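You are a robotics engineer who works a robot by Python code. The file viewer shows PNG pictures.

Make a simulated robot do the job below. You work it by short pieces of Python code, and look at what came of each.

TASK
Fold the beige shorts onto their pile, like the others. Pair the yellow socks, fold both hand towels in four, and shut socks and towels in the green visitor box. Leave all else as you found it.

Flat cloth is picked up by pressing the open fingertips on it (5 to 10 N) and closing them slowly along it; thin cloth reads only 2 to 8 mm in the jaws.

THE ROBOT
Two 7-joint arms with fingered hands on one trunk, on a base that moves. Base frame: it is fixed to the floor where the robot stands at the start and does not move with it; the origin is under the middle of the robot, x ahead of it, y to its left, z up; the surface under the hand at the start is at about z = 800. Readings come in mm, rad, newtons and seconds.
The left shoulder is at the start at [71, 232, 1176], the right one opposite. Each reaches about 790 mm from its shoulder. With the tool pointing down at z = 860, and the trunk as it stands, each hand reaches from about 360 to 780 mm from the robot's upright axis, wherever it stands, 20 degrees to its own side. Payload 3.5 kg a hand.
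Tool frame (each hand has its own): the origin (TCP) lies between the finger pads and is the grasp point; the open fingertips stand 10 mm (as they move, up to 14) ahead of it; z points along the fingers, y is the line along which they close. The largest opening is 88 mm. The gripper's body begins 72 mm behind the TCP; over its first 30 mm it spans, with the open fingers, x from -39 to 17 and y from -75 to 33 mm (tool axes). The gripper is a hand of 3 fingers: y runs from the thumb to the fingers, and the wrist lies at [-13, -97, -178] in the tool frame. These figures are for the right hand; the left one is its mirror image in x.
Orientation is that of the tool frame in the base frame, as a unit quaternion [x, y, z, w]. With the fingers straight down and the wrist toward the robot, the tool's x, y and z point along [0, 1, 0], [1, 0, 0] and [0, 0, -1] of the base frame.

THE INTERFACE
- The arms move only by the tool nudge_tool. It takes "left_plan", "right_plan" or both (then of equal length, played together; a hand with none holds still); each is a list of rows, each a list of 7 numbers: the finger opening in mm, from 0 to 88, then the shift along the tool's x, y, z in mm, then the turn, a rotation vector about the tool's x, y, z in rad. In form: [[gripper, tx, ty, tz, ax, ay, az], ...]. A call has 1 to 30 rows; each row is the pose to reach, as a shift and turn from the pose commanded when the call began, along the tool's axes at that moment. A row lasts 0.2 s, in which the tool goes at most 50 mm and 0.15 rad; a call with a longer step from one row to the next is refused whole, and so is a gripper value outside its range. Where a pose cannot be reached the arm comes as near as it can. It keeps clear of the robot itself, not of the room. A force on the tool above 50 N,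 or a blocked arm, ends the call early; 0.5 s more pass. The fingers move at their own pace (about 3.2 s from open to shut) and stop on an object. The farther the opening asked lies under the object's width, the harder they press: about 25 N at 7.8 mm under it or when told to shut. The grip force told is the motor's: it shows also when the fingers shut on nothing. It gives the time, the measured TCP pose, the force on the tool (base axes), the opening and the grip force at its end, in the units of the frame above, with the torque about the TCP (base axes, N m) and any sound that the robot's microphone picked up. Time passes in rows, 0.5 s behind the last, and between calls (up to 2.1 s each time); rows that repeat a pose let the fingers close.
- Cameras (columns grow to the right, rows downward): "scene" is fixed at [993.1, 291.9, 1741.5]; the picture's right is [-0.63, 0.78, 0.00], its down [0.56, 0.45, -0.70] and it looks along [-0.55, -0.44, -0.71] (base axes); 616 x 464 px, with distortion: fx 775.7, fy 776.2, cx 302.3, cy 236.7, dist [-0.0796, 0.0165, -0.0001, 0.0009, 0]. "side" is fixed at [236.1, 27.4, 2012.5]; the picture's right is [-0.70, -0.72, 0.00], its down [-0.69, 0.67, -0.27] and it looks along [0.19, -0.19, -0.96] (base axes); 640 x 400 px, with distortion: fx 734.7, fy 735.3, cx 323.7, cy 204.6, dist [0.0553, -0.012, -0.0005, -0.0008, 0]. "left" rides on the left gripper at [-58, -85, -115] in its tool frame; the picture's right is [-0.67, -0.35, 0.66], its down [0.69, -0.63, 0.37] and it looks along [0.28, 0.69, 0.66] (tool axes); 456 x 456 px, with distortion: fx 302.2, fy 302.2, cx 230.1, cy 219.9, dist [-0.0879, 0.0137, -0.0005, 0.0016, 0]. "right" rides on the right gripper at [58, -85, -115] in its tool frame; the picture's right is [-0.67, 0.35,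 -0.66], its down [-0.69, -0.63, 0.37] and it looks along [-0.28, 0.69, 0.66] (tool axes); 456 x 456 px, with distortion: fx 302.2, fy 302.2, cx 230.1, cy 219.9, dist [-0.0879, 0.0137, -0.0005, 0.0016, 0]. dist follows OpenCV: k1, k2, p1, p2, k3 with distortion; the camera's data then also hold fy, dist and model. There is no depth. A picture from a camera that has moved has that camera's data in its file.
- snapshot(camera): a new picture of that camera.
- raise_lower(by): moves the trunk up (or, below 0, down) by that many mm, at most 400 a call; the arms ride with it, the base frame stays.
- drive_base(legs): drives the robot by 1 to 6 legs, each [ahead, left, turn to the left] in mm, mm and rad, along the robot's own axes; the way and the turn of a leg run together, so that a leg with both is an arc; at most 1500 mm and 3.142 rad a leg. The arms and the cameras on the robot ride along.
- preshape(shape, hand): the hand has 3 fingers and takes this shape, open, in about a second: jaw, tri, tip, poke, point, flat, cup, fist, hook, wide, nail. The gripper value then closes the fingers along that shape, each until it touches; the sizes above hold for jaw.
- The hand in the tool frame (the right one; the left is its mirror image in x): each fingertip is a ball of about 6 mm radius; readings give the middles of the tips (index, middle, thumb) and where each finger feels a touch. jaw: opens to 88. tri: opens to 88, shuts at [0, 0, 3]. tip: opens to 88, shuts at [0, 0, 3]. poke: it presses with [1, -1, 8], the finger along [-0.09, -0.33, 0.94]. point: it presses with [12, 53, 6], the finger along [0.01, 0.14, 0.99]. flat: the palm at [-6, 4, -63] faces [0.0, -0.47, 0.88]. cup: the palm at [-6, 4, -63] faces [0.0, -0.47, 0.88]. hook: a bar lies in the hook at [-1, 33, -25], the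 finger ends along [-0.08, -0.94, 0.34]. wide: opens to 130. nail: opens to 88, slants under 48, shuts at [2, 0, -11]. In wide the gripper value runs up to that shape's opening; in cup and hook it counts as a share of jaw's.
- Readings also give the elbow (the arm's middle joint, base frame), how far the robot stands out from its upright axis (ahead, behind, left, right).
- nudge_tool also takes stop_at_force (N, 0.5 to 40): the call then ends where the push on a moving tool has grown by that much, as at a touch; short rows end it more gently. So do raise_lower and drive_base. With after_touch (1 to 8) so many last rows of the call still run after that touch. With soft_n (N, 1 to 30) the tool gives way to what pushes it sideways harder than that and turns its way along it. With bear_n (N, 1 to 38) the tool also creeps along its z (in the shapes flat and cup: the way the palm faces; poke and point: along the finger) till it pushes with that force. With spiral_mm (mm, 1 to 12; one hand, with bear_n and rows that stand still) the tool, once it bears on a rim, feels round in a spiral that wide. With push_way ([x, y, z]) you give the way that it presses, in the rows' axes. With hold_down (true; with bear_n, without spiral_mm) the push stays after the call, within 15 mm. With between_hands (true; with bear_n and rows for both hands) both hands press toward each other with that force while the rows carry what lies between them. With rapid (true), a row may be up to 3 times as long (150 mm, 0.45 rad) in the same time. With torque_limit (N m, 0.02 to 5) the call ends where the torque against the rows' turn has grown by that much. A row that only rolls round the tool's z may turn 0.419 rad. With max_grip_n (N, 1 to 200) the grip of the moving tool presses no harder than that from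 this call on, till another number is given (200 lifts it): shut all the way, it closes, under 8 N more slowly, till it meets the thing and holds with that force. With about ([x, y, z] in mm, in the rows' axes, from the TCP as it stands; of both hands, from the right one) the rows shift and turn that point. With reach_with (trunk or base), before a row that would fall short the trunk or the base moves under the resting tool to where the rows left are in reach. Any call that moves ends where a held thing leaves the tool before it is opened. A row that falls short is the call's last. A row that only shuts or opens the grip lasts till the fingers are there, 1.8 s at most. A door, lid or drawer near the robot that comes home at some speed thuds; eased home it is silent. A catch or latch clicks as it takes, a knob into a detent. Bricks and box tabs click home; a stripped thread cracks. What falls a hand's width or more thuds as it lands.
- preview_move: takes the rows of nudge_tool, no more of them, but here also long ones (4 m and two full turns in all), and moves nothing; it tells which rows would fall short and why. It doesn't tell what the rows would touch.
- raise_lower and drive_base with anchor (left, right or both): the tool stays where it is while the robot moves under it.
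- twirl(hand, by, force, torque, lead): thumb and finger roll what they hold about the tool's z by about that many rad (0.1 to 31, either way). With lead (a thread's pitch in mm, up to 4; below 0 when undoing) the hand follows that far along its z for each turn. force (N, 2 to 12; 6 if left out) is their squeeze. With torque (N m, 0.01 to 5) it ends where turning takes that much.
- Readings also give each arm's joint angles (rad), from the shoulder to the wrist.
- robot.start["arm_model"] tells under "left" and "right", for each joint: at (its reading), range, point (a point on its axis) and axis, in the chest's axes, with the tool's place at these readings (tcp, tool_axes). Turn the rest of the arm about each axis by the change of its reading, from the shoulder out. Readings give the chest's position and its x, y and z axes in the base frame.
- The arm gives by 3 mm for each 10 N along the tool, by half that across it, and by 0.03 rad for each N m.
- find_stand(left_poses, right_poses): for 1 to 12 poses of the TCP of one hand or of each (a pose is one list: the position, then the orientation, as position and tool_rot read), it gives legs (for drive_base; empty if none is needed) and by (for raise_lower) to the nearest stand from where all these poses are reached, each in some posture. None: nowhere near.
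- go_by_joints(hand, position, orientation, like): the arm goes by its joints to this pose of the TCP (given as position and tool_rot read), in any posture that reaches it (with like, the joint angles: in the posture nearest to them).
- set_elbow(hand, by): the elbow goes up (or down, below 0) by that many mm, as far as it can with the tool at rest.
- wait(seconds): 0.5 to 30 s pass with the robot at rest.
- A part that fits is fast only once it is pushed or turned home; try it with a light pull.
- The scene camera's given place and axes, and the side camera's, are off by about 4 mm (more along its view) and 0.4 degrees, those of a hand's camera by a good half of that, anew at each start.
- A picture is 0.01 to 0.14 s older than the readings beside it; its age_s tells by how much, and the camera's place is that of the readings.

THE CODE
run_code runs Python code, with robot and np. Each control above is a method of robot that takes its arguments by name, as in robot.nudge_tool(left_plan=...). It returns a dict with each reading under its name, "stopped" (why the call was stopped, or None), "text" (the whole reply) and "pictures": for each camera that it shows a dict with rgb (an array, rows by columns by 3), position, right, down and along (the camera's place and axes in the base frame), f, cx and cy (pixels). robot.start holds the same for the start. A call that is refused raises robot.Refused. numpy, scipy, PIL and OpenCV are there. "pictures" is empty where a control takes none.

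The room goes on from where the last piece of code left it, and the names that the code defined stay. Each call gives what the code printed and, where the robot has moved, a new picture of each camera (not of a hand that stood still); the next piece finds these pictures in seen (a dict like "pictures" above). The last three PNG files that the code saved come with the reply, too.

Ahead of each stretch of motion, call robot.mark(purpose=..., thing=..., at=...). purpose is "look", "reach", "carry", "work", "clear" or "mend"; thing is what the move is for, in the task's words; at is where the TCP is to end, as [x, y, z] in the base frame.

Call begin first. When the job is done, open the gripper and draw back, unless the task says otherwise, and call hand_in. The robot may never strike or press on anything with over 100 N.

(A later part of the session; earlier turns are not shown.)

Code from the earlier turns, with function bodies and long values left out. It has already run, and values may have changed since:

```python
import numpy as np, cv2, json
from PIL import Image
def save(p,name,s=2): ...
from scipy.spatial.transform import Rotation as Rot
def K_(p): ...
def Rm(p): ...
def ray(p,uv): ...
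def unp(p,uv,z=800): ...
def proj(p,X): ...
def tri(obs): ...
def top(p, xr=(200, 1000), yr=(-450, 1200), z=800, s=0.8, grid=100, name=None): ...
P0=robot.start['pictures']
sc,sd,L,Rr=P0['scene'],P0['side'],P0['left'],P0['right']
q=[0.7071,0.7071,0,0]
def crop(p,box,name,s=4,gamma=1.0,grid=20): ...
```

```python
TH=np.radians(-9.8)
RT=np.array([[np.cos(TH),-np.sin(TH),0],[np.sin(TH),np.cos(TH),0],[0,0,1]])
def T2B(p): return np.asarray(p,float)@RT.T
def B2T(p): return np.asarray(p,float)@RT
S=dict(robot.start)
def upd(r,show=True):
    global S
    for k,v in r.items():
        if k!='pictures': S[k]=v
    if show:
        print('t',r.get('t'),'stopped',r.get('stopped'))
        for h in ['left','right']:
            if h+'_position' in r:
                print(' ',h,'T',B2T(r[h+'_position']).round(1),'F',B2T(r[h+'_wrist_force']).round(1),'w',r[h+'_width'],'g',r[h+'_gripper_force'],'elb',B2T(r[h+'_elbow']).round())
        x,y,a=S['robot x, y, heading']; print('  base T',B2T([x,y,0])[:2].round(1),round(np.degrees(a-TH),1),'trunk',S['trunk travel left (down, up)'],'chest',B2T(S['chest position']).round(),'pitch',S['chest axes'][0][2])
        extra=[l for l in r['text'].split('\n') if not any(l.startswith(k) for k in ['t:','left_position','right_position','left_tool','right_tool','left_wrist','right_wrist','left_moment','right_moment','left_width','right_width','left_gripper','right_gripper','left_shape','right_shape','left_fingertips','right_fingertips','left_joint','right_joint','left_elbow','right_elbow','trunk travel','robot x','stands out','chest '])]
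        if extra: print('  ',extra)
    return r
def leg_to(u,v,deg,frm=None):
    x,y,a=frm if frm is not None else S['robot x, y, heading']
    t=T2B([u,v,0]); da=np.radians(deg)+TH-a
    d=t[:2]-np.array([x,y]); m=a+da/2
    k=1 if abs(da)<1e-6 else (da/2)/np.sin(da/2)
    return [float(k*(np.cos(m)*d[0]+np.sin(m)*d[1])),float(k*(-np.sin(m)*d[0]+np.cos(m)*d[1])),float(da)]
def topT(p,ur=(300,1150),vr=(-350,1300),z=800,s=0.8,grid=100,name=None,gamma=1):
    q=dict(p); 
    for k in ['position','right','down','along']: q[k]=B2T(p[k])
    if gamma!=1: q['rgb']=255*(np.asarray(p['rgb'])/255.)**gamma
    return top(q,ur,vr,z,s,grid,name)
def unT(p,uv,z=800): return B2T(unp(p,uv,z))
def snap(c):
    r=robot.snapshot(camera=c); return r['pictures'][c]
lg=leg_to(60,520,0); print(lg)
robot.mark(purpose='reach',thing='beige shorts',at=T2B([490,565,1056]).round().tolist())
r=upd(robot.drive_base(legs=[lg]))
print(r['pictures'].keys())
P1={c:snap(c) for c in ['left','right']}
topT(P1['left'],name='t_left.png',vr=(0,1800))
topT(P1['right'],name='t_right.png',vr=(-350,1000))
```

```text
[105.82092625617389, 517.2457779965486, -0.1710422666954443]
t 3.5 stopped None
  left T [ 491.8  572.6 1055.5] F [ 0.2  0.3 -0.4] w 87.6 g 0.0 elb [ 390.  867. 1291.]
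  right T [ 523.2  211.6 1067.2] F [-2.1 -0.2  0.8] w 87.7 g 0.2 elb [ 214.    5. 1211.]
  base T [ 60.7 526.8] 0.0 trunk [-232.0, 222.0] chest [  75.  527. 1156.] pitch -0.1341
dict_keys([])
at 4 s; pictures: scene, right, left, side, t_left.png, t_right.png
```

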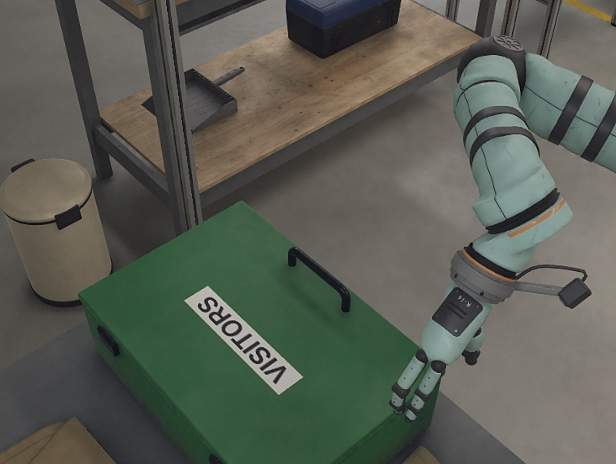

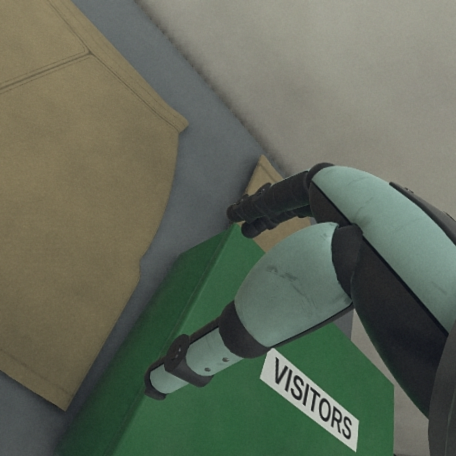

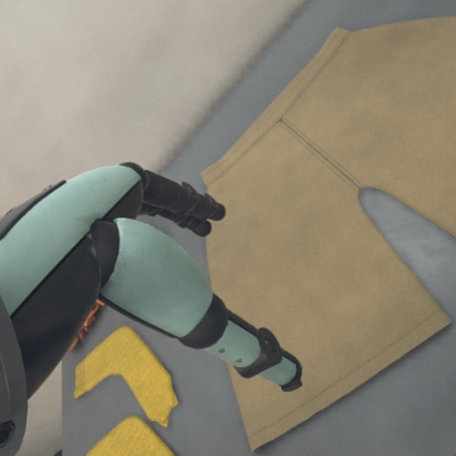

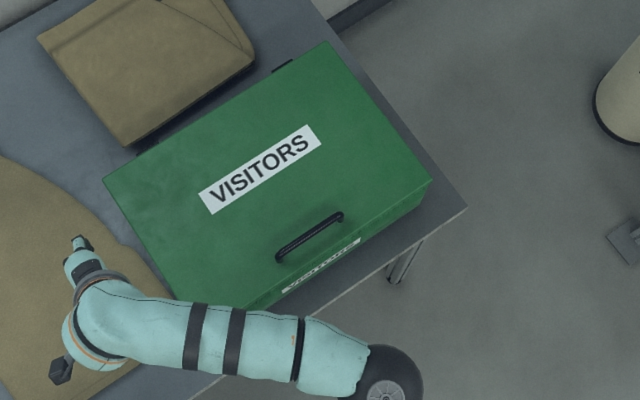

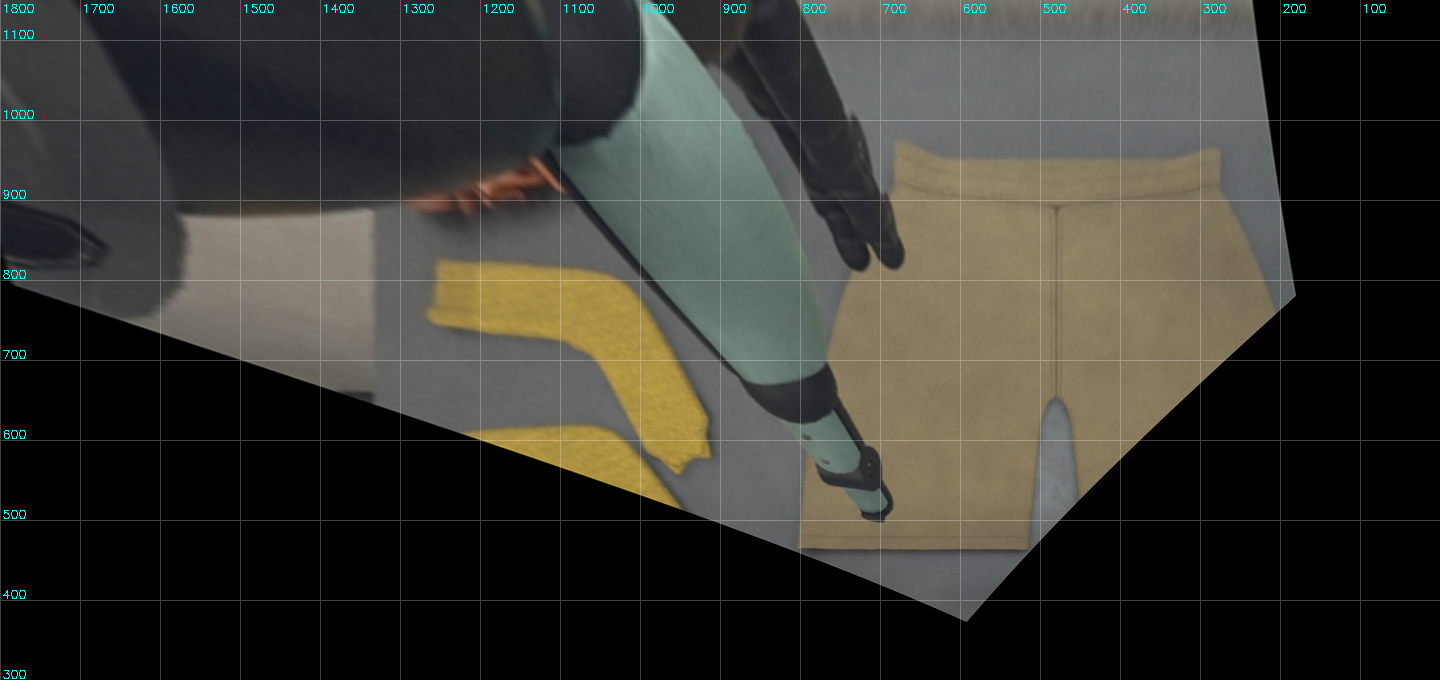

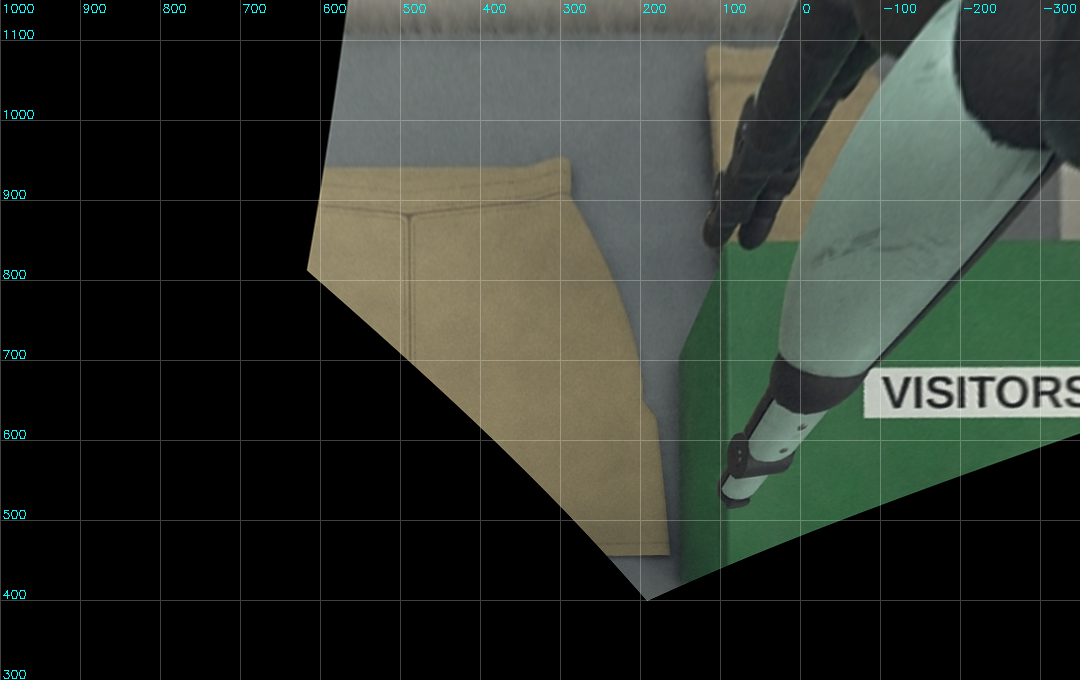

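```python
from scipy.optimize import least_squares
AM=robot.start['arm_model']
def fk(h,q,pts=False):
    m=AM[h]; R=np.eye(3); t=np.zeros(3); P=[]
    for i in range(7):
        a=np.array(m['axis'][i]);a/=np.linalg.norm(a);p=np.array(m['point'][i])
        P.append(R@p+t)
        Ri=Rot.from_rotvec(a*(q[i]-m['at'][i])).as_matrix()
        t=R@(p-Ri@p)+t; R=R@Ri
    A=np.array(m['tool_axes']).T; u_,_,vt=np.linalg.svd(A); A=u_@vt
    out=(R@np.array(m['tcp'])+t, R@A)
    return out+(np.array(P),) if pts else out
def chestT(u,v,deg,z=1155.7,fwd=14.6,pitch=0.134):
    Rz=Rot.from_euler('z',deg,degrees=True).as_matrix()
    return np.array([u,v,z])+Rz@np.array([fwd,0,0]), Rz@Rot.from_euler('y',pitch).as_matrix()
def chest_now():
    A=np.array(S['chest axes']).T; return B2T(S['chest position']), RT.T@A
R0=np.array([[0,1,0],[1,0,0],[0,0,-1.]]).T
def ori(yaw=0,pitch=0,roll=0):
    return Rot.from_euler('z',yaw,degrees=True).as_matrix()@Rot.from_euler('y',-pitch,degrees=True).as_matrix()@Rot.from_euler('x',roll,degrees=True).as_matrix()@R0
def ik(h,ch,p,R,q0=None,w=0.02):
    cp,cR=ch; pl=cR.T@(np.asarray(p,float)-cp); Rl=cR.T@R
    rng=np.array(AM[h]['range']); q0=np.array(S[h+'_joint angles'] if q0 is None else q0); q0=np.clip(q0,rng[:,0]+0.031,rng[:,1]-0.031)
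    def f(q):
        a,b=fk(h,q); return np.r_[(a-pl)/10,Rot.from_matrix(b@Rl.T).as_rotvec()*20,w*(q-q0)]
    s=least_squares(f,q0,bounds=(rng[:,0]+0.03,rng[:,1]-0.03))
    a,b,P=fk(h,s.x,True)
    return s.x,np.linalg.norm(a-pl),np.linalg.norm(Rot.from_matrix(b@Rl.T).as_rotvec()),P@cR.T+cp
def triT(o):
    X,e=tri(o); return B2T(X).round(1),[float(x) for x in e]
L1,R1=P1['left'],P1['right']
for n,o in {'seam top':[(L1,(281,120)),(R1,(91,53))],
 'waist R':[(L1,(338,27)),(R1,(187.5,122)),(L,(198,147))],
 'hem R corner':[(R1,(65,410)),(sc,(424,447))],
 'hem L outer':[(L1,(253,450)),(L,(78.5,434))],
 'hem L inner':[(L1,(452,323)),(L,(156.5,401))],
 'pile waist L':[(R1,(263,154)),(sd,(37,37)),(L,(233,74)),(Rr,(170,24.5))],
 'pile waist R':[(L,(294,9)),(Rr,(221.5,93))],
 }.items(): print(n,*triT(o))
for n,p,uv,z in [('near L',sd,(125,146),822),('near R',sd,(253,61),822),('hem R',Rr,(235,140),820),('hem R2',Rr,(237,149),808),('hem in',Rr,(214,111),820),('nearR sc',sc,(74,417),822),('waist L',L1,(202,174),804),('crotch',L1,(360,188),804)]:
    print(n,unT(p,uv,z).round())
for vs,pts in [(830,{'left':[(895,665,810)],'right':[(511,777,810)]}),(530,{'left':[(895,300,825)],'right':[(541,190,825)]})]:
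  for hd in [-25,-35,-45]:
    ch=chestT(140,vs,hd,1040)
    for h in pts:
        for p in pts[h]:
            q,e,er,P=ik(h,ch,p,ori(0)); print(vs,hd,h,p,round(e,1),round(er,2),q.round(2),'sh',P[1].round(),'el',P[3].round(),'wr',P[5].round())
```

```text
seam top [866.6 480.8 814.4] [1.3, 1.3]
waist R [938.1 286.3 812.5] [2.2, 5.4, 3.4]
hem R corner [457.  167.7 804.9] [2.5, 2.5]
hem L outer [464.4 793.3 809. ] [0.5, 0.5]
hem L inner [461.4 516.4 804.2] [0.0, 0.0]
pile waist L [1043.4  124.5  828.3] [1.7, 0.7, 2.7, 1.1]
pile waist R [1032.1  -65.   838.8] [1.8, 1.8]
near L [783. 101. 822.]
near R [ 795. -167.  822.]
hem R [ 989. -167.  820.]
hem R2 [ 993. -185.  808.]
hem in [990. -90. 820.]
nearR sc [ 791. -171.  822.]
waist L [959. 676. 804.]
crotch [652. 480. 804.]
830 -25 left (895, 665, 810) 5.1 0.02 [ 1.63  0.25 -1.52  0.2   1.6  -1.11  1.19] sh [ 306. 1012. 1053.] el [ 555.  844. 1019.] wr [791. 683. 987.]
830 -25 right (511, 777, 810) 0.0 0.0 [ 1.71  0.35 -1.51  2.03 -2.83  1.69 -1.93] sh [ 108.  588. 1055.] el [ 393.  485. 1053.] wr [414. 764. 988.]
830 -35 left (895, 665, 810) 0.0 0.0 [ 1.58  0.76 -1.58  0.87  1.51 -1.24  1.6 ] sh [ 335.  981. 1052.] el [ 627.  900. 1048.] wr [798. 678. 988.]
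830 -35 right (511, 777, 810) 0.0 0.0 [ 1.68  0.18 -1.45  1.89 -2.83  1.65 -2.09] sh [  67.  597. 1055.] el [ 348.  488. 1031.] wr [414. 764. 988.]
830 -45 left (895, 665, 810) 0.0 0.0 [ 1.53  1.11 -1.61  1.19  1.48 -1.26  1.77] sh [ 359.  945. 1051.] el [ 659.  916. 1069.] wr [798. 678. 988.]
830 -45 right (511, 777, 810) 0.0 0.0 [ 1.65  0.01 -1.39  1.75 -2.83  1.61 -2.25] sh [  27.  613. 1054.] el [ 304.  500. 1010.] wr [414. 764. 988.]
530 -25 left (895, 300, 825) 27.1 0.11 [ 1.66  0.18 -1.51  0.2   1.52 -1.07  1.27] sh [ 306.  712. 1054.] el [ 541.  524. 1024.] wr [764. 345. 996.]
530 -25 right (541, 190, 825) 0.0 0.0 [ 1.1   1.04 -0.93  2.03 -2.6   1.4  -2.75] sh [ 104.  287. 1044.] el [211.  10. 983.] wr [ 444.  177. 1003.]
530 -35 left (895, 300, 825) 2.1 0.01 [ 1.63  0.35 -1.53  0.2   1.63 -1.19  1.27] sh [ 335.  681. 1053.] el [ 571.  493. 1027.] wr [ 795.  315. 1002.]
530 -35 right (541, 190, 825) 0.0 0.0 [ 1.24  0.8  -1.02  1.84 -2.57  1.37 -2.84] sh [  64.  296. 1047.] el [197.  34. 977.] wr [ 444.  177. 1003.]
530 -45 left (895, 300, 825) 0.0 0.0 [ 1.57  0.88 -1.58  0.91  1.55 -1.31  1.69] sh [ 359.  645. 1052.] el [ 645.  550. 1059.] wr [ 798.  313. 1003.]
530 -45 right (541, 190, 825) 0.0 0.0 [ 1.35  0.56 -1.08  1.64 -2.51  1.32 -2.95] sh [  25.  313. 1048.] el [181.  64. 978.] wr [ 444.  177. 1003.]
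at 4 s; pictures: none, as the robot has not moved
```

```python
robot.mark(purpose='reach',thing='beige shorts',at=T2B([899,655,810]).round().tolist())
r=upd(robot.drive_base(legs=[leg_to(138,810,-42)]))
P2={c:snap(c) for c in ['left','right']}
r=upd(robot.raise_lower(by=-100))
print(S['stands out'],S['chest axes'])
topT(P2['left'],name='t_left.png',vr=(0,1400))
```

```text
t 6.4 stopped None
  left T [ 491.4  560.5 1055.8] F [-0.5 -0.1 -1.9] w 87.6 g 0.0 elb [ 614.  848. 1292.]
  right T [ 273.8  271.1 1067.4] F [-0.6  0.8  1. ] w 87.7 g 0.0 elb [ -93.  324. 1211.]
  base T [139.9 815.5] -42.1 trunk [-232.0, 222.0] chest [ 151.  806. 1156.] pitch -0.1336
t 8.1 stopped None
  left T [489.8 561.4 957.2] F [ 0.9  0.4 -0.7] w 87.6 g 0.0 elb [ 617.  828. 1233.]
  right T [272.8 272.1 969.2] F [-0.   1.3  2.2] w 87.7 g 0.1 elb [ -96.  333. 1152.]
  base T [140.  815.4] -42.1 trunk [-132.0, 322.0] chest [ 181.  778. 1048.] pitch -0.2705
[520.0, 250.0, 400.0, 590.0] [[0.5969, -0.7554, -0.2705], [0.7848, 0.6198, 0.001], [0.167, -0.2129, 0.9627]]
at 8 s; pictures: scene, right, left, side, t_left.png
```

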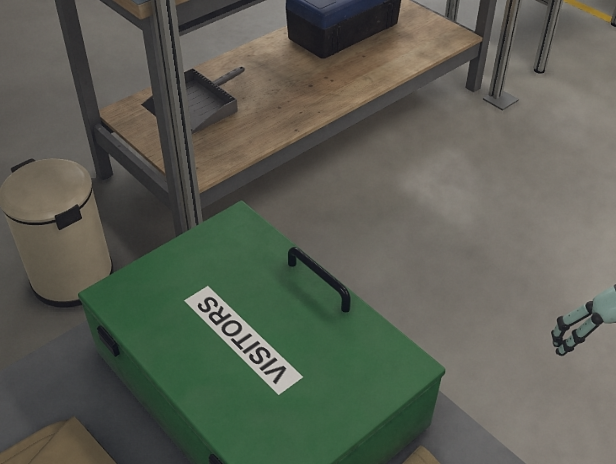

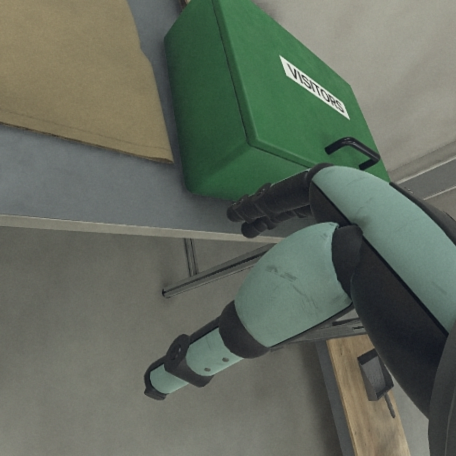

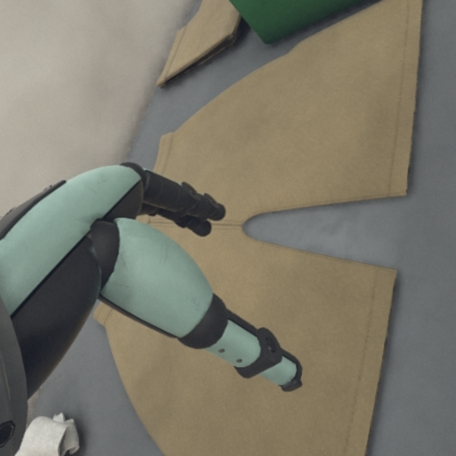

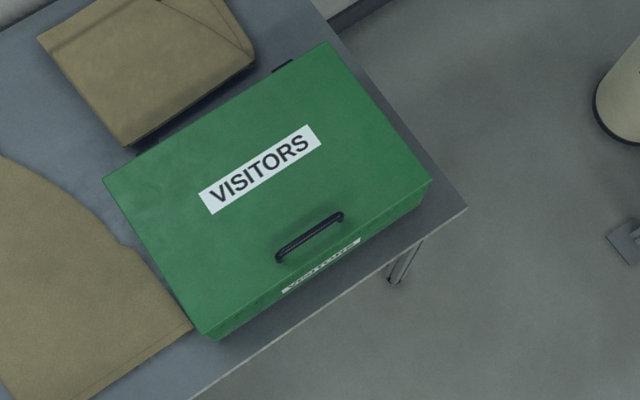

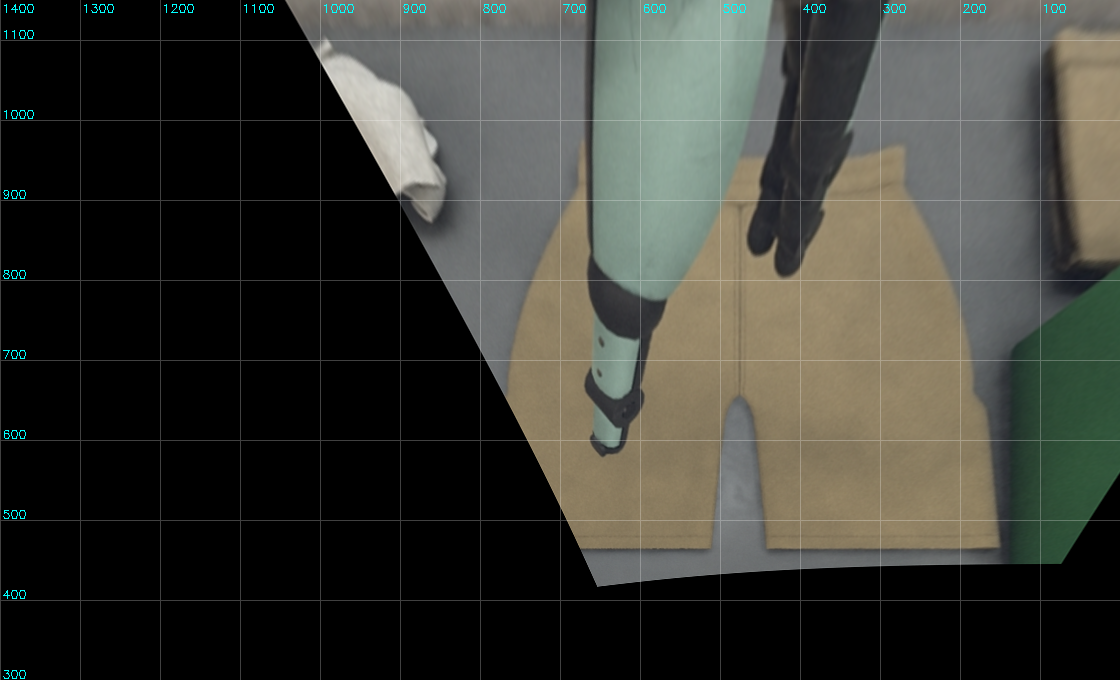

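```python
from scipy.interpolate import PchipInterpolator, CubicSpline
from scipy.spatial.transform import Slerp
def pose(h):
    return B2T(S[h+'_position']), RT.T@Rot.from_quat(S[h+'_tool_rot']).as_matrix()
G={'left':88.,'right':88.}
def dense(h,wps,start=None,smooth=True):
    p0,Rs=start if start is not None else pose(h)
    P=[np.array(p0,float)];Rl=[Rs];g=[G[h]]
    for w in wps:
        P.append(np.array(w[0],float) if w[0] is not None else P[-1]); Rl.append(w[1] if len(w)>1 and w[1] is not None else Rl[-1]); g.append(w[2] if len(w)>2 and w[2] is not None else g[-1])
    return np.array(P),Rot.from_matrix(np.array(Rl)),np.array(g,float)
def plan(spec,vmax=42,wmax=0.13,n=None,hold=0,smooth=True,ease=True,gmax=None):
    D={h:dense(h,w) for h,w in spec.items()}
    m=len(next(iter(spec.values())))
    seg=np.zeros(m)
    for P,Rl,g in D.values():
        assert len(P)==m+1
        for i in range(m):
            seg[i]=max(seg[i],np.linalg.norm(P[i+1]-P[i])/vmax,(Rl[i+1]*Rl[i].inv()).magnitude()/wmax,(abs(g[i+1]-g[i])/gmax if gmax else 0),1e-3)
    k=np.r_[0,np.cumsum(seg)]
    N=n or max(1,int(np.ceil(k[-1]*1.0+(2 if ease else 0))))
    while True:
        tt=np.arange(1,N+1)-0.5
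        vel=np.minimum(1,np.minimum(tt,N-tt)/2.0) if ease else np.ones(N)
        s=np.cumsum(vel)/vel.sum()*k[-1]; s[-1]=k[-1]; s=np.minimum(s,k[-1])
        out={};ok=True;traj={}
        for h,(P,Rl,g) in D.items():
            pp=PchipInterpolator(k,P)(s) if (smooth and m>1) else np.stack([np.interp(s,k,P[:,j]) for j in range(3)],1)
            rr=Slerp(k,Rl)(s); gg=np.interp(s,k,g)
            allp=np.vstack([P[:1],pp]); allr=Rot.concatenate([Rl[0],rr])
            if np.linalg.norm(np.diff(allp,axis=0),axis=1).max()>min(48.5,vmax*1.2) or (allr[1:]*allr[:-1].inv()).magnitude().max()>min(0.143,wmax*1.2): ok=False
            Rs=Rl[0]
            rows=[[float(np.clip(gg[i],0,130))]+Rs.inv().apply(pp[i]-P[0]).tolist()+(Rs.inv()*rr[i]).as_rotvec().tolist() for i in range(N)]
            rows+= [rows[-1]]*hold
            out[h+'_plan']=rows; traj[h]=(pp,rr)
        if ok: break
        N+=1
    plan.traj=traj
    return out
def chk(every=3,ch=None):
    ch=ch or chest_now()
    for h,(pp,rr) in plan.traj.items():
        q=np.array(S[h+'_joint angles'])
        for i in range(len(pp)):
            q,e,er,P=ik(h,ch,pp[i],rr[i].as_matrix(),q)
            if i%every==0 or i==len(pp)-1 or e>1: print(h,i,pp[i].round(),'err',round(e,1),q.round(2),'el',P[3].round(),'wr',P[5].round())
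def prev(pl):
    print('rows',len(next(iter(pl.values()))),robot.preview_move(**pl)['text'])
def run(pl,**kw):
    n=len(next(iter(pl.values())))
    assert n<=30,n
    r=upd(robot.nudge_tool(**pl,**kw))
    for k,v in pl.items(): G[k[:-5]]=v[-1][0]
    run.pics=r['pictures']
    return r
def mark(p,t,at): robot.mark(purpose=p,thing=t,at=T2B(at).round().tolist())
pl=plan({'left':[([760,630,930],ori(-10),70),([899,655,850],ori(0),64)],
         'right':[([430,560,940],ori(-10),70),([516,765,850],ori(10),64)]})
prev(pl); chk()
```

```text
rows 16 every row is in reach
left fingertips at the last pose, as now bent (base frame): [[1046.0, 479.0, 847.0], [1049.0, 492.0, 846.0], [949.0, 500.0, 848.0]]
right fingertips at the last pose, as now bent (base frame): [[688.0, 671.0, 847.0], [689.0, 657.0, 846.0], [589.0, 666.0, 848.0]]
left 0 [500. 564. 957.] err 0.0 [ 2.36  0.97 -1.65  2.32  1.84 -1.62  2.4 ] el [ 621.  834. 1229.] wr [ 434.  637. 1135.]
left 3 [601. 592. 953.] err 0.0 [ 2.27  1.2  -1.72  2.25  1.77 -1.62  2.27] el [ 647.  899. 1204.] wr [ 523.  651. 1130.]
left 6 [699. 617. 941.] err 0.0 [ 2.18  1.33 -1.76  2.08  1.71 -1.59  2.16] el [ 657.  935. 1182.] wr [ 611.  659. 1119.]
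left 9 [784. 635. 923.] err 0.0 [ 2.09  1.34 -1.79  1.85  1.66 -1.53  2.06] el [ 664.  941. 1164.] wr [ 690.  662. 1101.]
left 12 [857. 649. 884.] err 0.0 [ 1.95  1.3  -1.8   1.59  1.58 -1.37  1.92] el [ 673.  930. 1138.] wr [ 761.  667. 1062.]
left 15 [899. 655. 850.] err 0.0 [ 1.86  1.22 -1.8   1.4   1.55 -1.27  1.85] el [ 679.  912. 1116.] wr [ 802.  668. 1028.]
right 0 [278. 281. 969.] err 0.0 [ 0.97  1.89 -0.41  2.32 -2.06  1.35 -2.56] el [ -91.  324. 1140.] wr [ 196.  335. 1147.]
right 3 [336. 380. 964.] err 0.0 [ 1.36  1.47 -0.62  2.46 -2.36  1.77 -2.55] el [   6.  271. 1084.] wr [ 246.  417. 1142.]
right 6 [394. 486. 952.] err 0.0 [ 1.56  1.01 -0.8   2.47 -2.63  2.05 -2.53] el [ 146.  272. 1054.] wr [ 298.  504. 1130.]
right 9 [445. 592. 933.] err 0.0 [ 1.71  0.63 -1.01  2.34 -2.77  2.05 -2.47] el [ 255.  325. 1049.] wr [ 347.  591. 1111.]
right 12 [489. 696. 889.] err 0.0 [ 1.76  0.29 -1.19  2.1  -2.83  1.88 -2.41] el [ 324.  401. 1032.] wr [ 393.  678. 1067.]
right 15 [516. 765. 850.] err 0.0 [ 1.77  0.08 -1.29  1.88 -2.83  1.71 -2.39] el [ 351.  458. 1015.] wr [ 423.  736. 1028.]
at 8 s; pictures: scene, side
```

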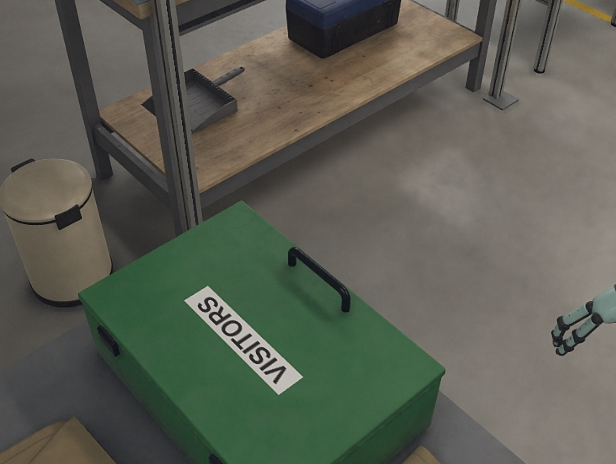

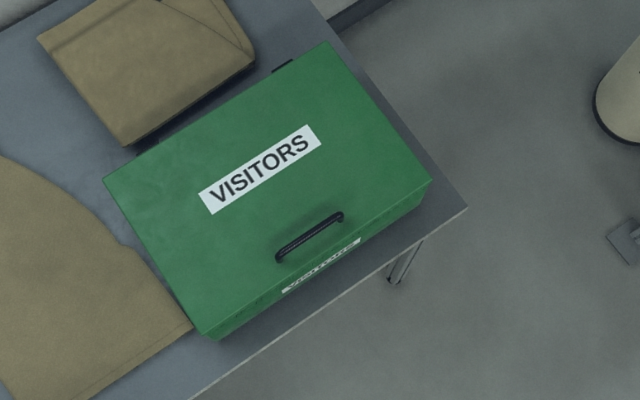

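```python
pl=plan({'left':[([760,630,930],ori(-10),70),([897,655,842],ori(0),64)],
         'right':[([430,560,940],ori(-10),70),([516,765,842],ori(5),64)]})
pl2=plan({'left':[([760,630,930],ori(-10),70),([897,655,842],ori(0),64),([870,655,812],ori(0),64)],
         'right':[([430,560,940],ori(-10),70),([516,765,842],ori(5),64),([546,765,812],ori(5),64)]})
prev(pl2)
mark('reach','beige shorts',[897,655,842])
r=run(pl)
print(S['left_fingertips'],S['right_fingertips'])
def show(p,name,s=2,marks=[],gamma=1):
    a=255*(np.asarray(p['rgb'])/255.)**gamma
    im=cv2.resize(a.astype(np.uint8),None,fx=s,fy=s,interpolation=cv2.INTER_CUBIC)
    for m in marks:
        uv=proj(p,T2B(m))[0]; cv2.circle(im,(int((uv[0]+.5)*s),int((uv[1]+.5)*s)),4,(255,0,0),1)
    Image.fromarray(im).save(name)
def tipsT(h):
    p,R=pose(h); return p+np.array(S[h+'_fingertips'])@R.T
for h in ['left','right']:
    t=tipsT(h); print(t.round(1)); t[:,2]=810
    show(r['pictures'][h],f'h_{h}.png',2,t)
```

```text
rows 18 every row is in reach
left fingertips at the last pose, as now bent (base frame): [[1017.0, 484.0, 809.0], [1020.0, 497.0, 808.0], [920.0, 505.0, 810.0]]
right fingertips at the last pose, as now bent (base frame): [[718.0, 662.0, 809.0], [717.0, 648.0, 808.0], [619.0, 665.0, 810.0]]
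t 12.5 stopped None
  left T [897.8 654.8 840.4] F [-0.3 -0.1  0.1] w 64.1 g 0.0 elb [ 680.  916. 1113.]
  right T [516.8 765.1 841.2] F [ 0.2 -0.2  1.1] w 62.4 g 0.1 elb [ 358.  477. 1104.]
  base T [140.  815.4] -42.1 trunk [-132.0, 322.0] chest [ 185.  778. 1047.] pitch -0.2737
   ["left joints allow a turn about the tool's z of: [1.92, -1.222]", "right joints allow a turn about the tool's z of: [0.175, -0.873]"]
[[-4.7, 37.4, 3.2], [9.5, 37.7, 3.0], [0.3, -39.1, 3.0]] [[4.5, 38.1, 2.6], [-9.4, 37.4, 2.4], [0.2, -38.8, 2.4]]
[[935.1 649.8 836.9]
 [935.5 664.  837.1]
 [858.6 655.3 837.7]]
Traceback (most recent call last):
  File "code9", line 20, in <module>
    show(r['pictures'][h],f'h_{h}.png',2,t)
         ~~~~~~~~~~~~~^^^
KeyError: 'left'
at 12 s; pictures: scene, right, left, side
```

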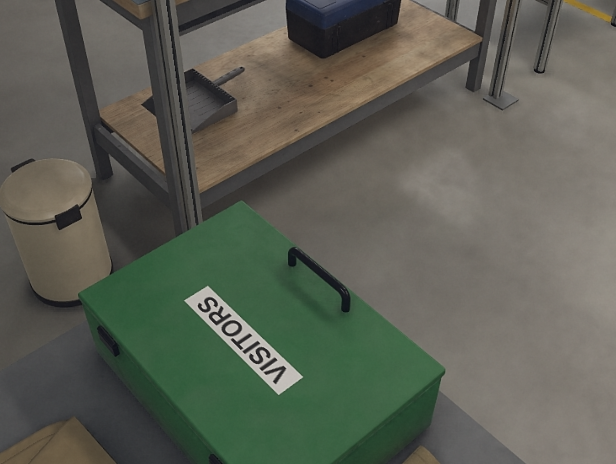

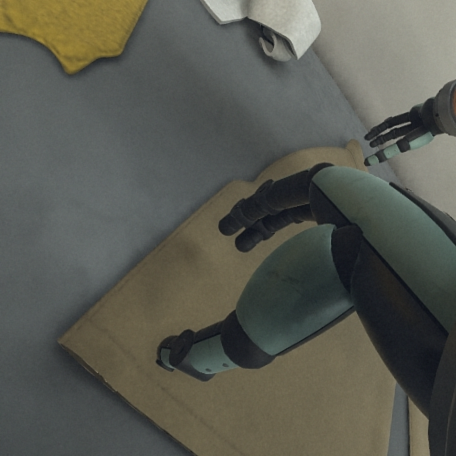

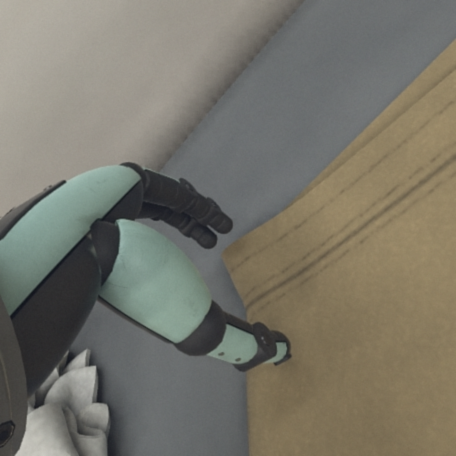

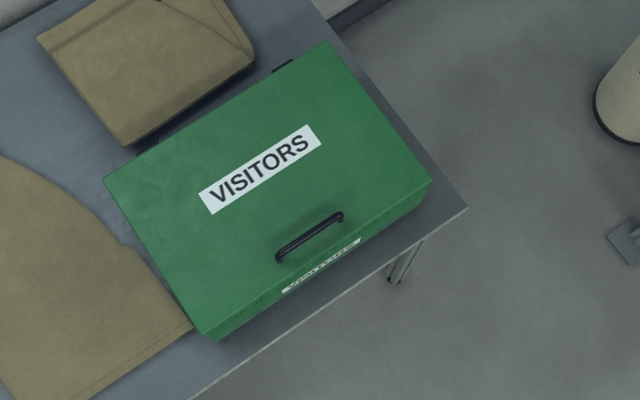

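```python
P3=dict(seen)
print('waist L',*triT([(P3['left'],(224,249)),(L1,(202,174))]))
print('hem L',*triT([(P3['right'],(58,341)),(L1,(253,450)),(L,(78.5,434))]))
for h in ['left','right']:
    t=tipsT(h); print(t.round(1)); t[:,2]=810
    show(P3[h],f'h_{h}.png',2,t)
```

```text
waist L [946.8 672.1 811.8] [0.4, 0.4]
hem L [462.1 796.2 806.3] [5.8, 2.4, 3.6]
[[935.1 649.8 836.9]
 [935.5 664.  837.1]
 [858.6 655.3 837.7]]
[[554.3 773.  838.5]
 [554.9 759.1 838.7]
 [478.1 761.8 838.9]]
at 12 s; pictures: h_left.png, h_right.png
```

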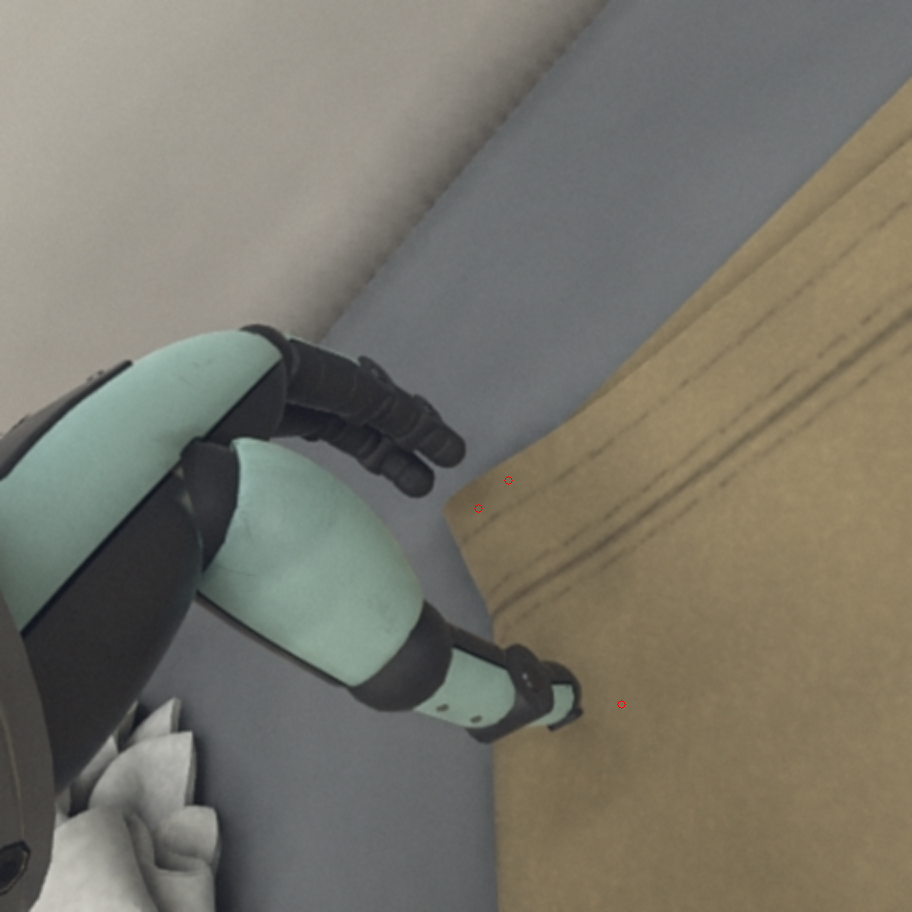

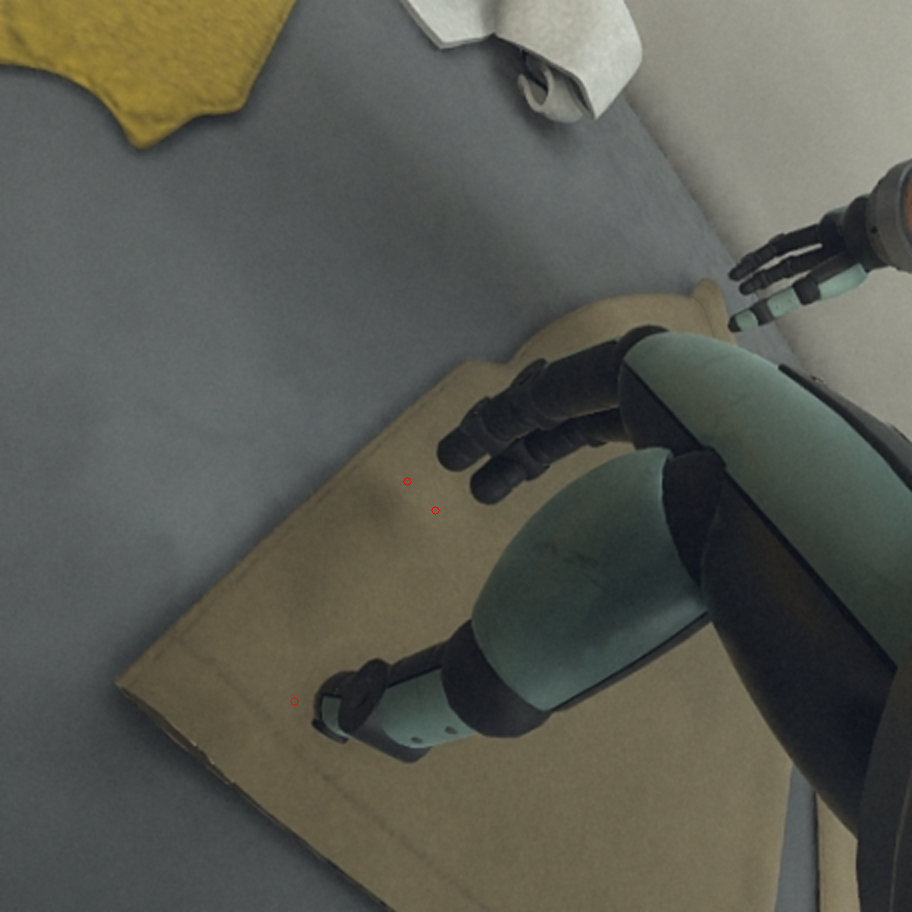

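```python
mark('reach','beige shorts',[894,653,818])
pl=plan({'left':[([894,653,823],ori(0),64)],'right':[([513,769,823],ori(5),64)]},n=2,ease=False,hold=4)
r=run(pl,bear_n=7)
print(r['text'])
```

```text
t 13.9 stopped None
  left T [894.1 652.8 812.9] F [0.8 0.  2.6] w 64.0 g 0.0 elb [ 682.  909. 1100.]
  right T [512.3 768.8 821.8] F [1.  1.5 2.8] w 62.4 g 0.0 elb [ 360.  481. 1093.]
  base T [140.  815.4] -42.1 trunk [-132.0, 322.0] chest [ 184.  778. 1047.] pitch -0.2736
   ['left_mean force: [0.37, -0.42, 1.51]', 'right_mean force: [-0.14, 1.1, 1.6]', "left joints allow a turn about the tool's z of: [1.92, -1.222]", "right joints allow a turn about the tool's z of: [0.0, -0.873]"]
t: 13.9
left_position: [992.2, 491.1, 812.9]
left_tool_rot: [0.764, 0.645, 0.002, 0.001]
left_wrist_force: [0.8, -0.1, 2.6]
left_mean force: [0.37, -0.42, 1.51]
left_moment: [-0.02, 0.02, 0.08]
left_width: 64.0
left_gripper_force: 0.0
left_shape: jaw
left_fingertips: [[-4.7, 37.4, 3.2], [9.5, 37.7, 3.0], [0.3, -39.1, 3.0]]
left_joint angles: [1.801, 1.21, -1.798, 1.433, 1.468, -1.248, 1.93]
left_elbow: [827.0, 780.0, 1100.0]
right_position: [635.7, 670.4, 821.8]
right_tool_rot: [0.736, 0.677, 0.002, -0.001]
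right_wrist_force: [1.2, 1.3, 2.8]
right_mean force: [-0.14, 1.1, 1.6]
right_moment: [-0.23, 0.54, 0.03]
right_width: 62.4
right_gripper_force: 0.0
right_shape: jaw
right_fingertips: [[4.5, 38.1, 2.6], [-9.4, 37.4, 2.4], [0.2, -38.8, 2.4]]
right_joint angles: [2.068, 0.084, -1.541, 1.89, -2.634, 1.431, -1.911]
right_elbow: [437.0, 413.0, 1093.0]
left joints allow a turn about the tool's z of: [1.92, -1.222]
right joints allow a turn about the tool's z of: [0.0, -0.873]
trunk travel left (down, up): [-132.0, 322.0]
robot x, y, heading: [276.7, 779.7, -0.905]
stands out: [710.0, 250.0, 510.0, 310.0]
chest position: [314.3, 735.7, 1046.9]
chest axes: [[0.5958, -0.7551, -0.2736], [0.7848, 0.6198, -0.0018], [0.1709, -0.2136, 0.9618]]
at 14 s; pictures: scene, right, left, side
```

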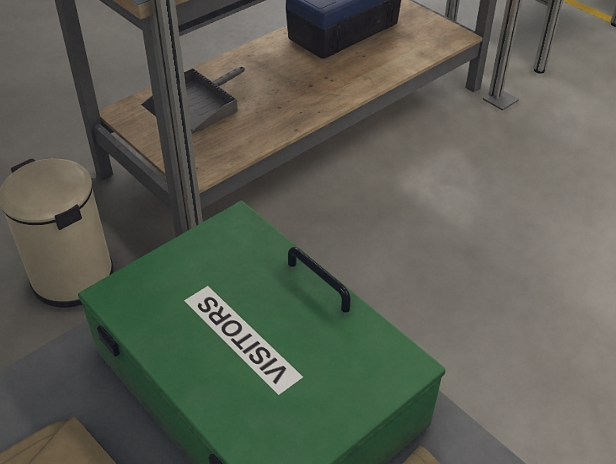

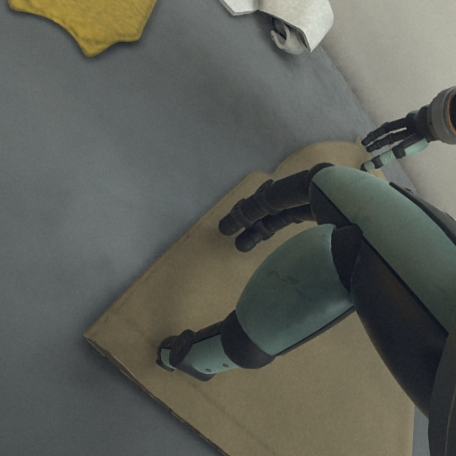

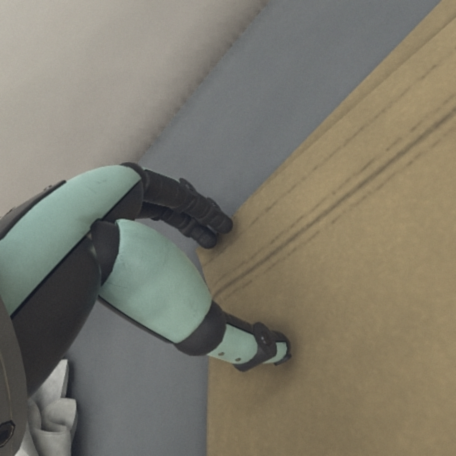

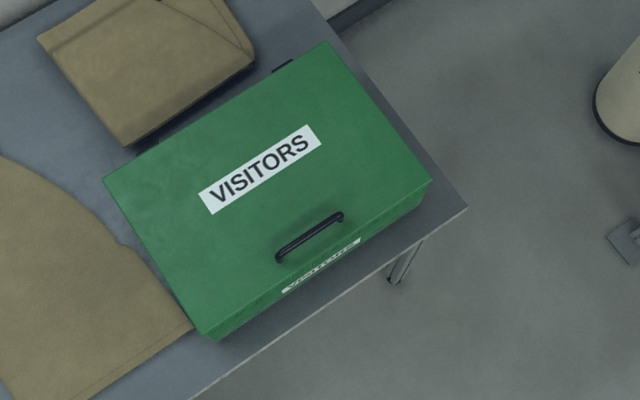

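```python
def rows_rel(h,pts,grips,rots=None):
    p0,Rs=pose(h)
    out=[]
    for i,(p,g) in enumerate(zip(pts,grips)):
        rv=[0,0,0] if rots is None else Rot.from_matrix(Rs.T@rots[i]).as_rotvec().tolist()
        out.append([float(g)]+(Rs.T@(np.array(p,float)-p0)).tolist()+rv)
    return out
pl_=pose('left')[0]; pr_=pose('right')[0]
zs=[813,811.5,810,808.5,807,805.5,804]
r=run({'left_plan':rows_rel('left',[[pl_[0],pl_[1],z] for z in zs],[64]*len(zs)),
       'right_plan':rows_rel('right',[[pr_[0],pr_[1],z] for z in zs],[64]*len(zs))},stop_at_force=6)
```

```text
t 15.7 stopped stopped in row 6 (left hand): the force on the tool changed by as much as was asked; the commanded pose now lies on the row's line, as far along as the tool got
  left T [894.1 652.5 812.6] F [0.7 0.9 3.8] w 60.1 g 6.3 elb [ 682.  909. 1099.]
  right T [512.9 768.6 811.7] F [0.1 2.5 6.9] w 66.8 g 0.2 elb [ 361.  482. 1086.]
  base T [140.  815.4] -42.1 trunk [-133.0, 322.0] chest [ 184.  779. 1047.] pitch -0.273
   ["left joints allow a turn about the tool's z of: [1.92, -1.222]", "right joints allow a turn about the tool's z of: [0.0, -0.873]", "stopped in row 6 (left hand): the force on the tool changed by as much as was asked; the commanded pose now lies on the row's line, as far along as the tool got"]
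at 16 s; pictures: scene, right, left, side
```

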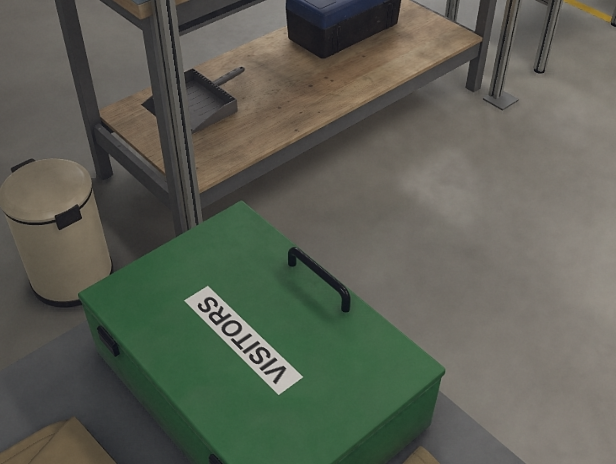

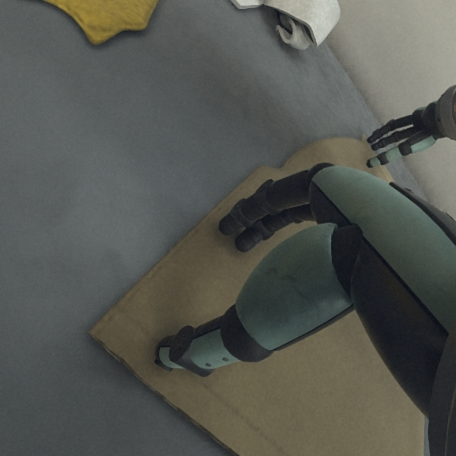

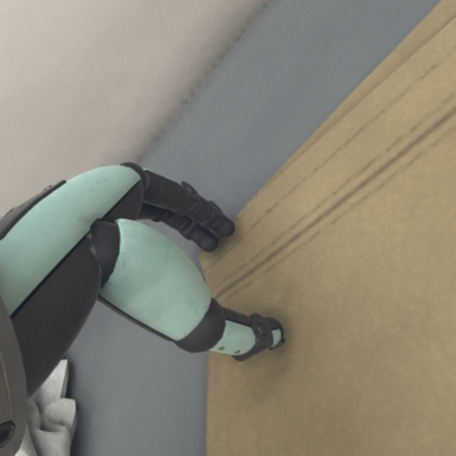

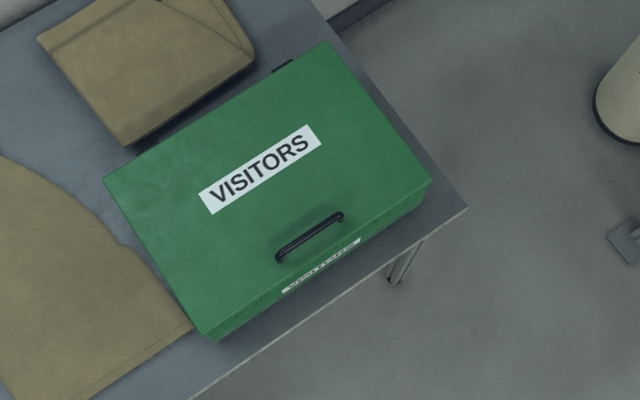

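```python
def close_rows(g0,shift_y,dz,n=13,hold=3,shift_x=0):
    rows=[]
    for i in range(1,n+1):
        f=i/n; rows.append([g0*(1-f),shift_x*f,shift_y*f,dz*min(1,i/2),0,0,0])
    return rows+[rows[-1]]*hold
mark('reach','beige shorts',[866,653,812])
r=run({'left_plan':close_rows(60,-28,1.0),'right_plan':close_rows(66,29,0.2)})
print(S['left_fingertips'],S['right_fingertips'])
```

```text
t 19.5 stopped None
  left T [866.3 653.2 811.9] F [1.5 0.7 3.9] w 8.3 g 24.5 elb [ 681.  918. 1105.]
  right T [541.4 771.2 811.3] F [-0.3  0.5  0.5] w 8.7 g 25.6 elb [ 364.  489. 1081.]
  base T [140.  815.4] -42.1 trunk [-133.0, 322.0] chest [ 184.  779. 1047.] pitch -0.273
   ['left_mean force: [1.23, 0.73, 3.94]', 'right_mean force: [-0.41, 0.71, 0.68]', "left joints allow a turn about the tool's z of: [0.873, -1.396]", "right joints allow a turn about the tool's z of: [0.0, -0.873]"]
[[-7.1, 9.1, 1.7], [9.1, 5.8, 1.3], [-3.6, -2.4, -0.6]] [[1.6, 10.0, 3.0], [-8.9, 7.8, 1.8], [1.3, -3.8, 0.4]]
at 19 s; pictures: scene, right, left, side
```

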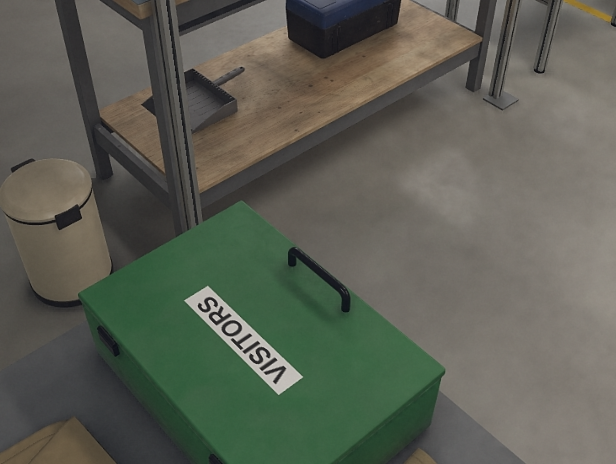

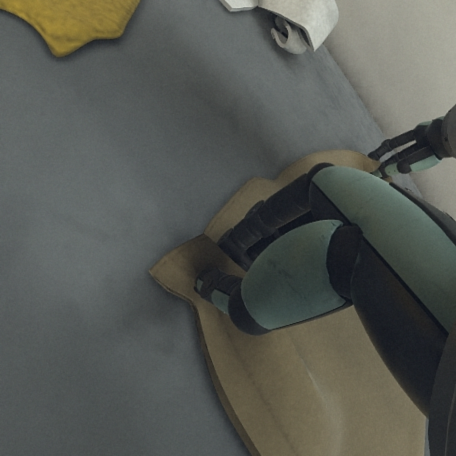

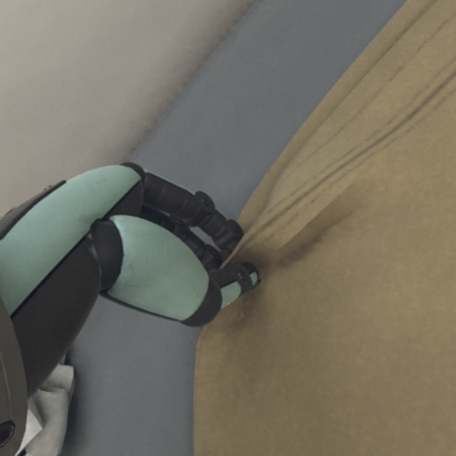

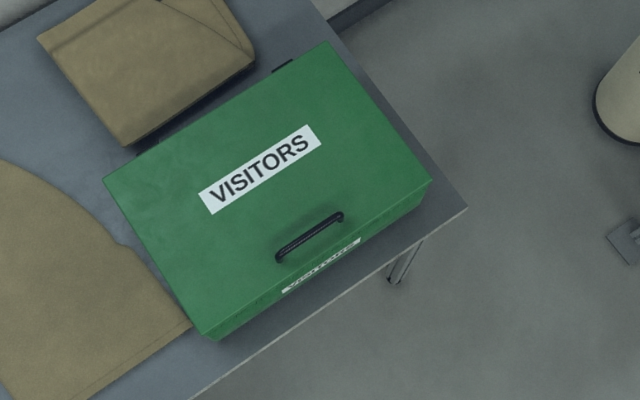

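```python
pl=plan({'left':[([866,642,862],ori(0),0),([866,602,922],ori(0),0)],
         'right':[([541,722,945],ori(3),0),([543,602,1040],ori(0),0)]},vmax=30)
prev(pl)
mark('work','beige shorts',[866,602,922])
r=run(pl)
```

```text
rows 12 every row is in reach
left fingertips at the last pose, as now bent (base frame): [[963.0, 436.0, 918.0], [963.0, 453.0, 919.0], [952.0, 442.0, 920.0]]
right fingertips at the last pose, as now bent (base frame): [[647.0, 501.0, 1036.0], [643.0, 491.0, 1037.0], [634.0, 504.0, 1039.0]]
t 22.5 stopped None
  left T [866.  600.9 919.8] F [ 0.1 -1.2 -1.4] w 4.8 g 24.2 elb [ 671.  884. 1143.]
  right T [ 543.   602.4 1038.7] F [-0.5  0.9 -0.5] w 5.3 g 24.8 elb [ 258.  372. 1201.]
  base T [140.  815.4] -42.1 trunk [-133.0, 322.0] chest [ 184.  778. 1047.] pitch -0.2734
   ["left joints allow a turn about the tool's z of: [1.92, -1.047]", "right joints allow a turn about the tool's z of: [1.571, -0.349]"]
at 23 s; pictures: scene, right, left, side
```

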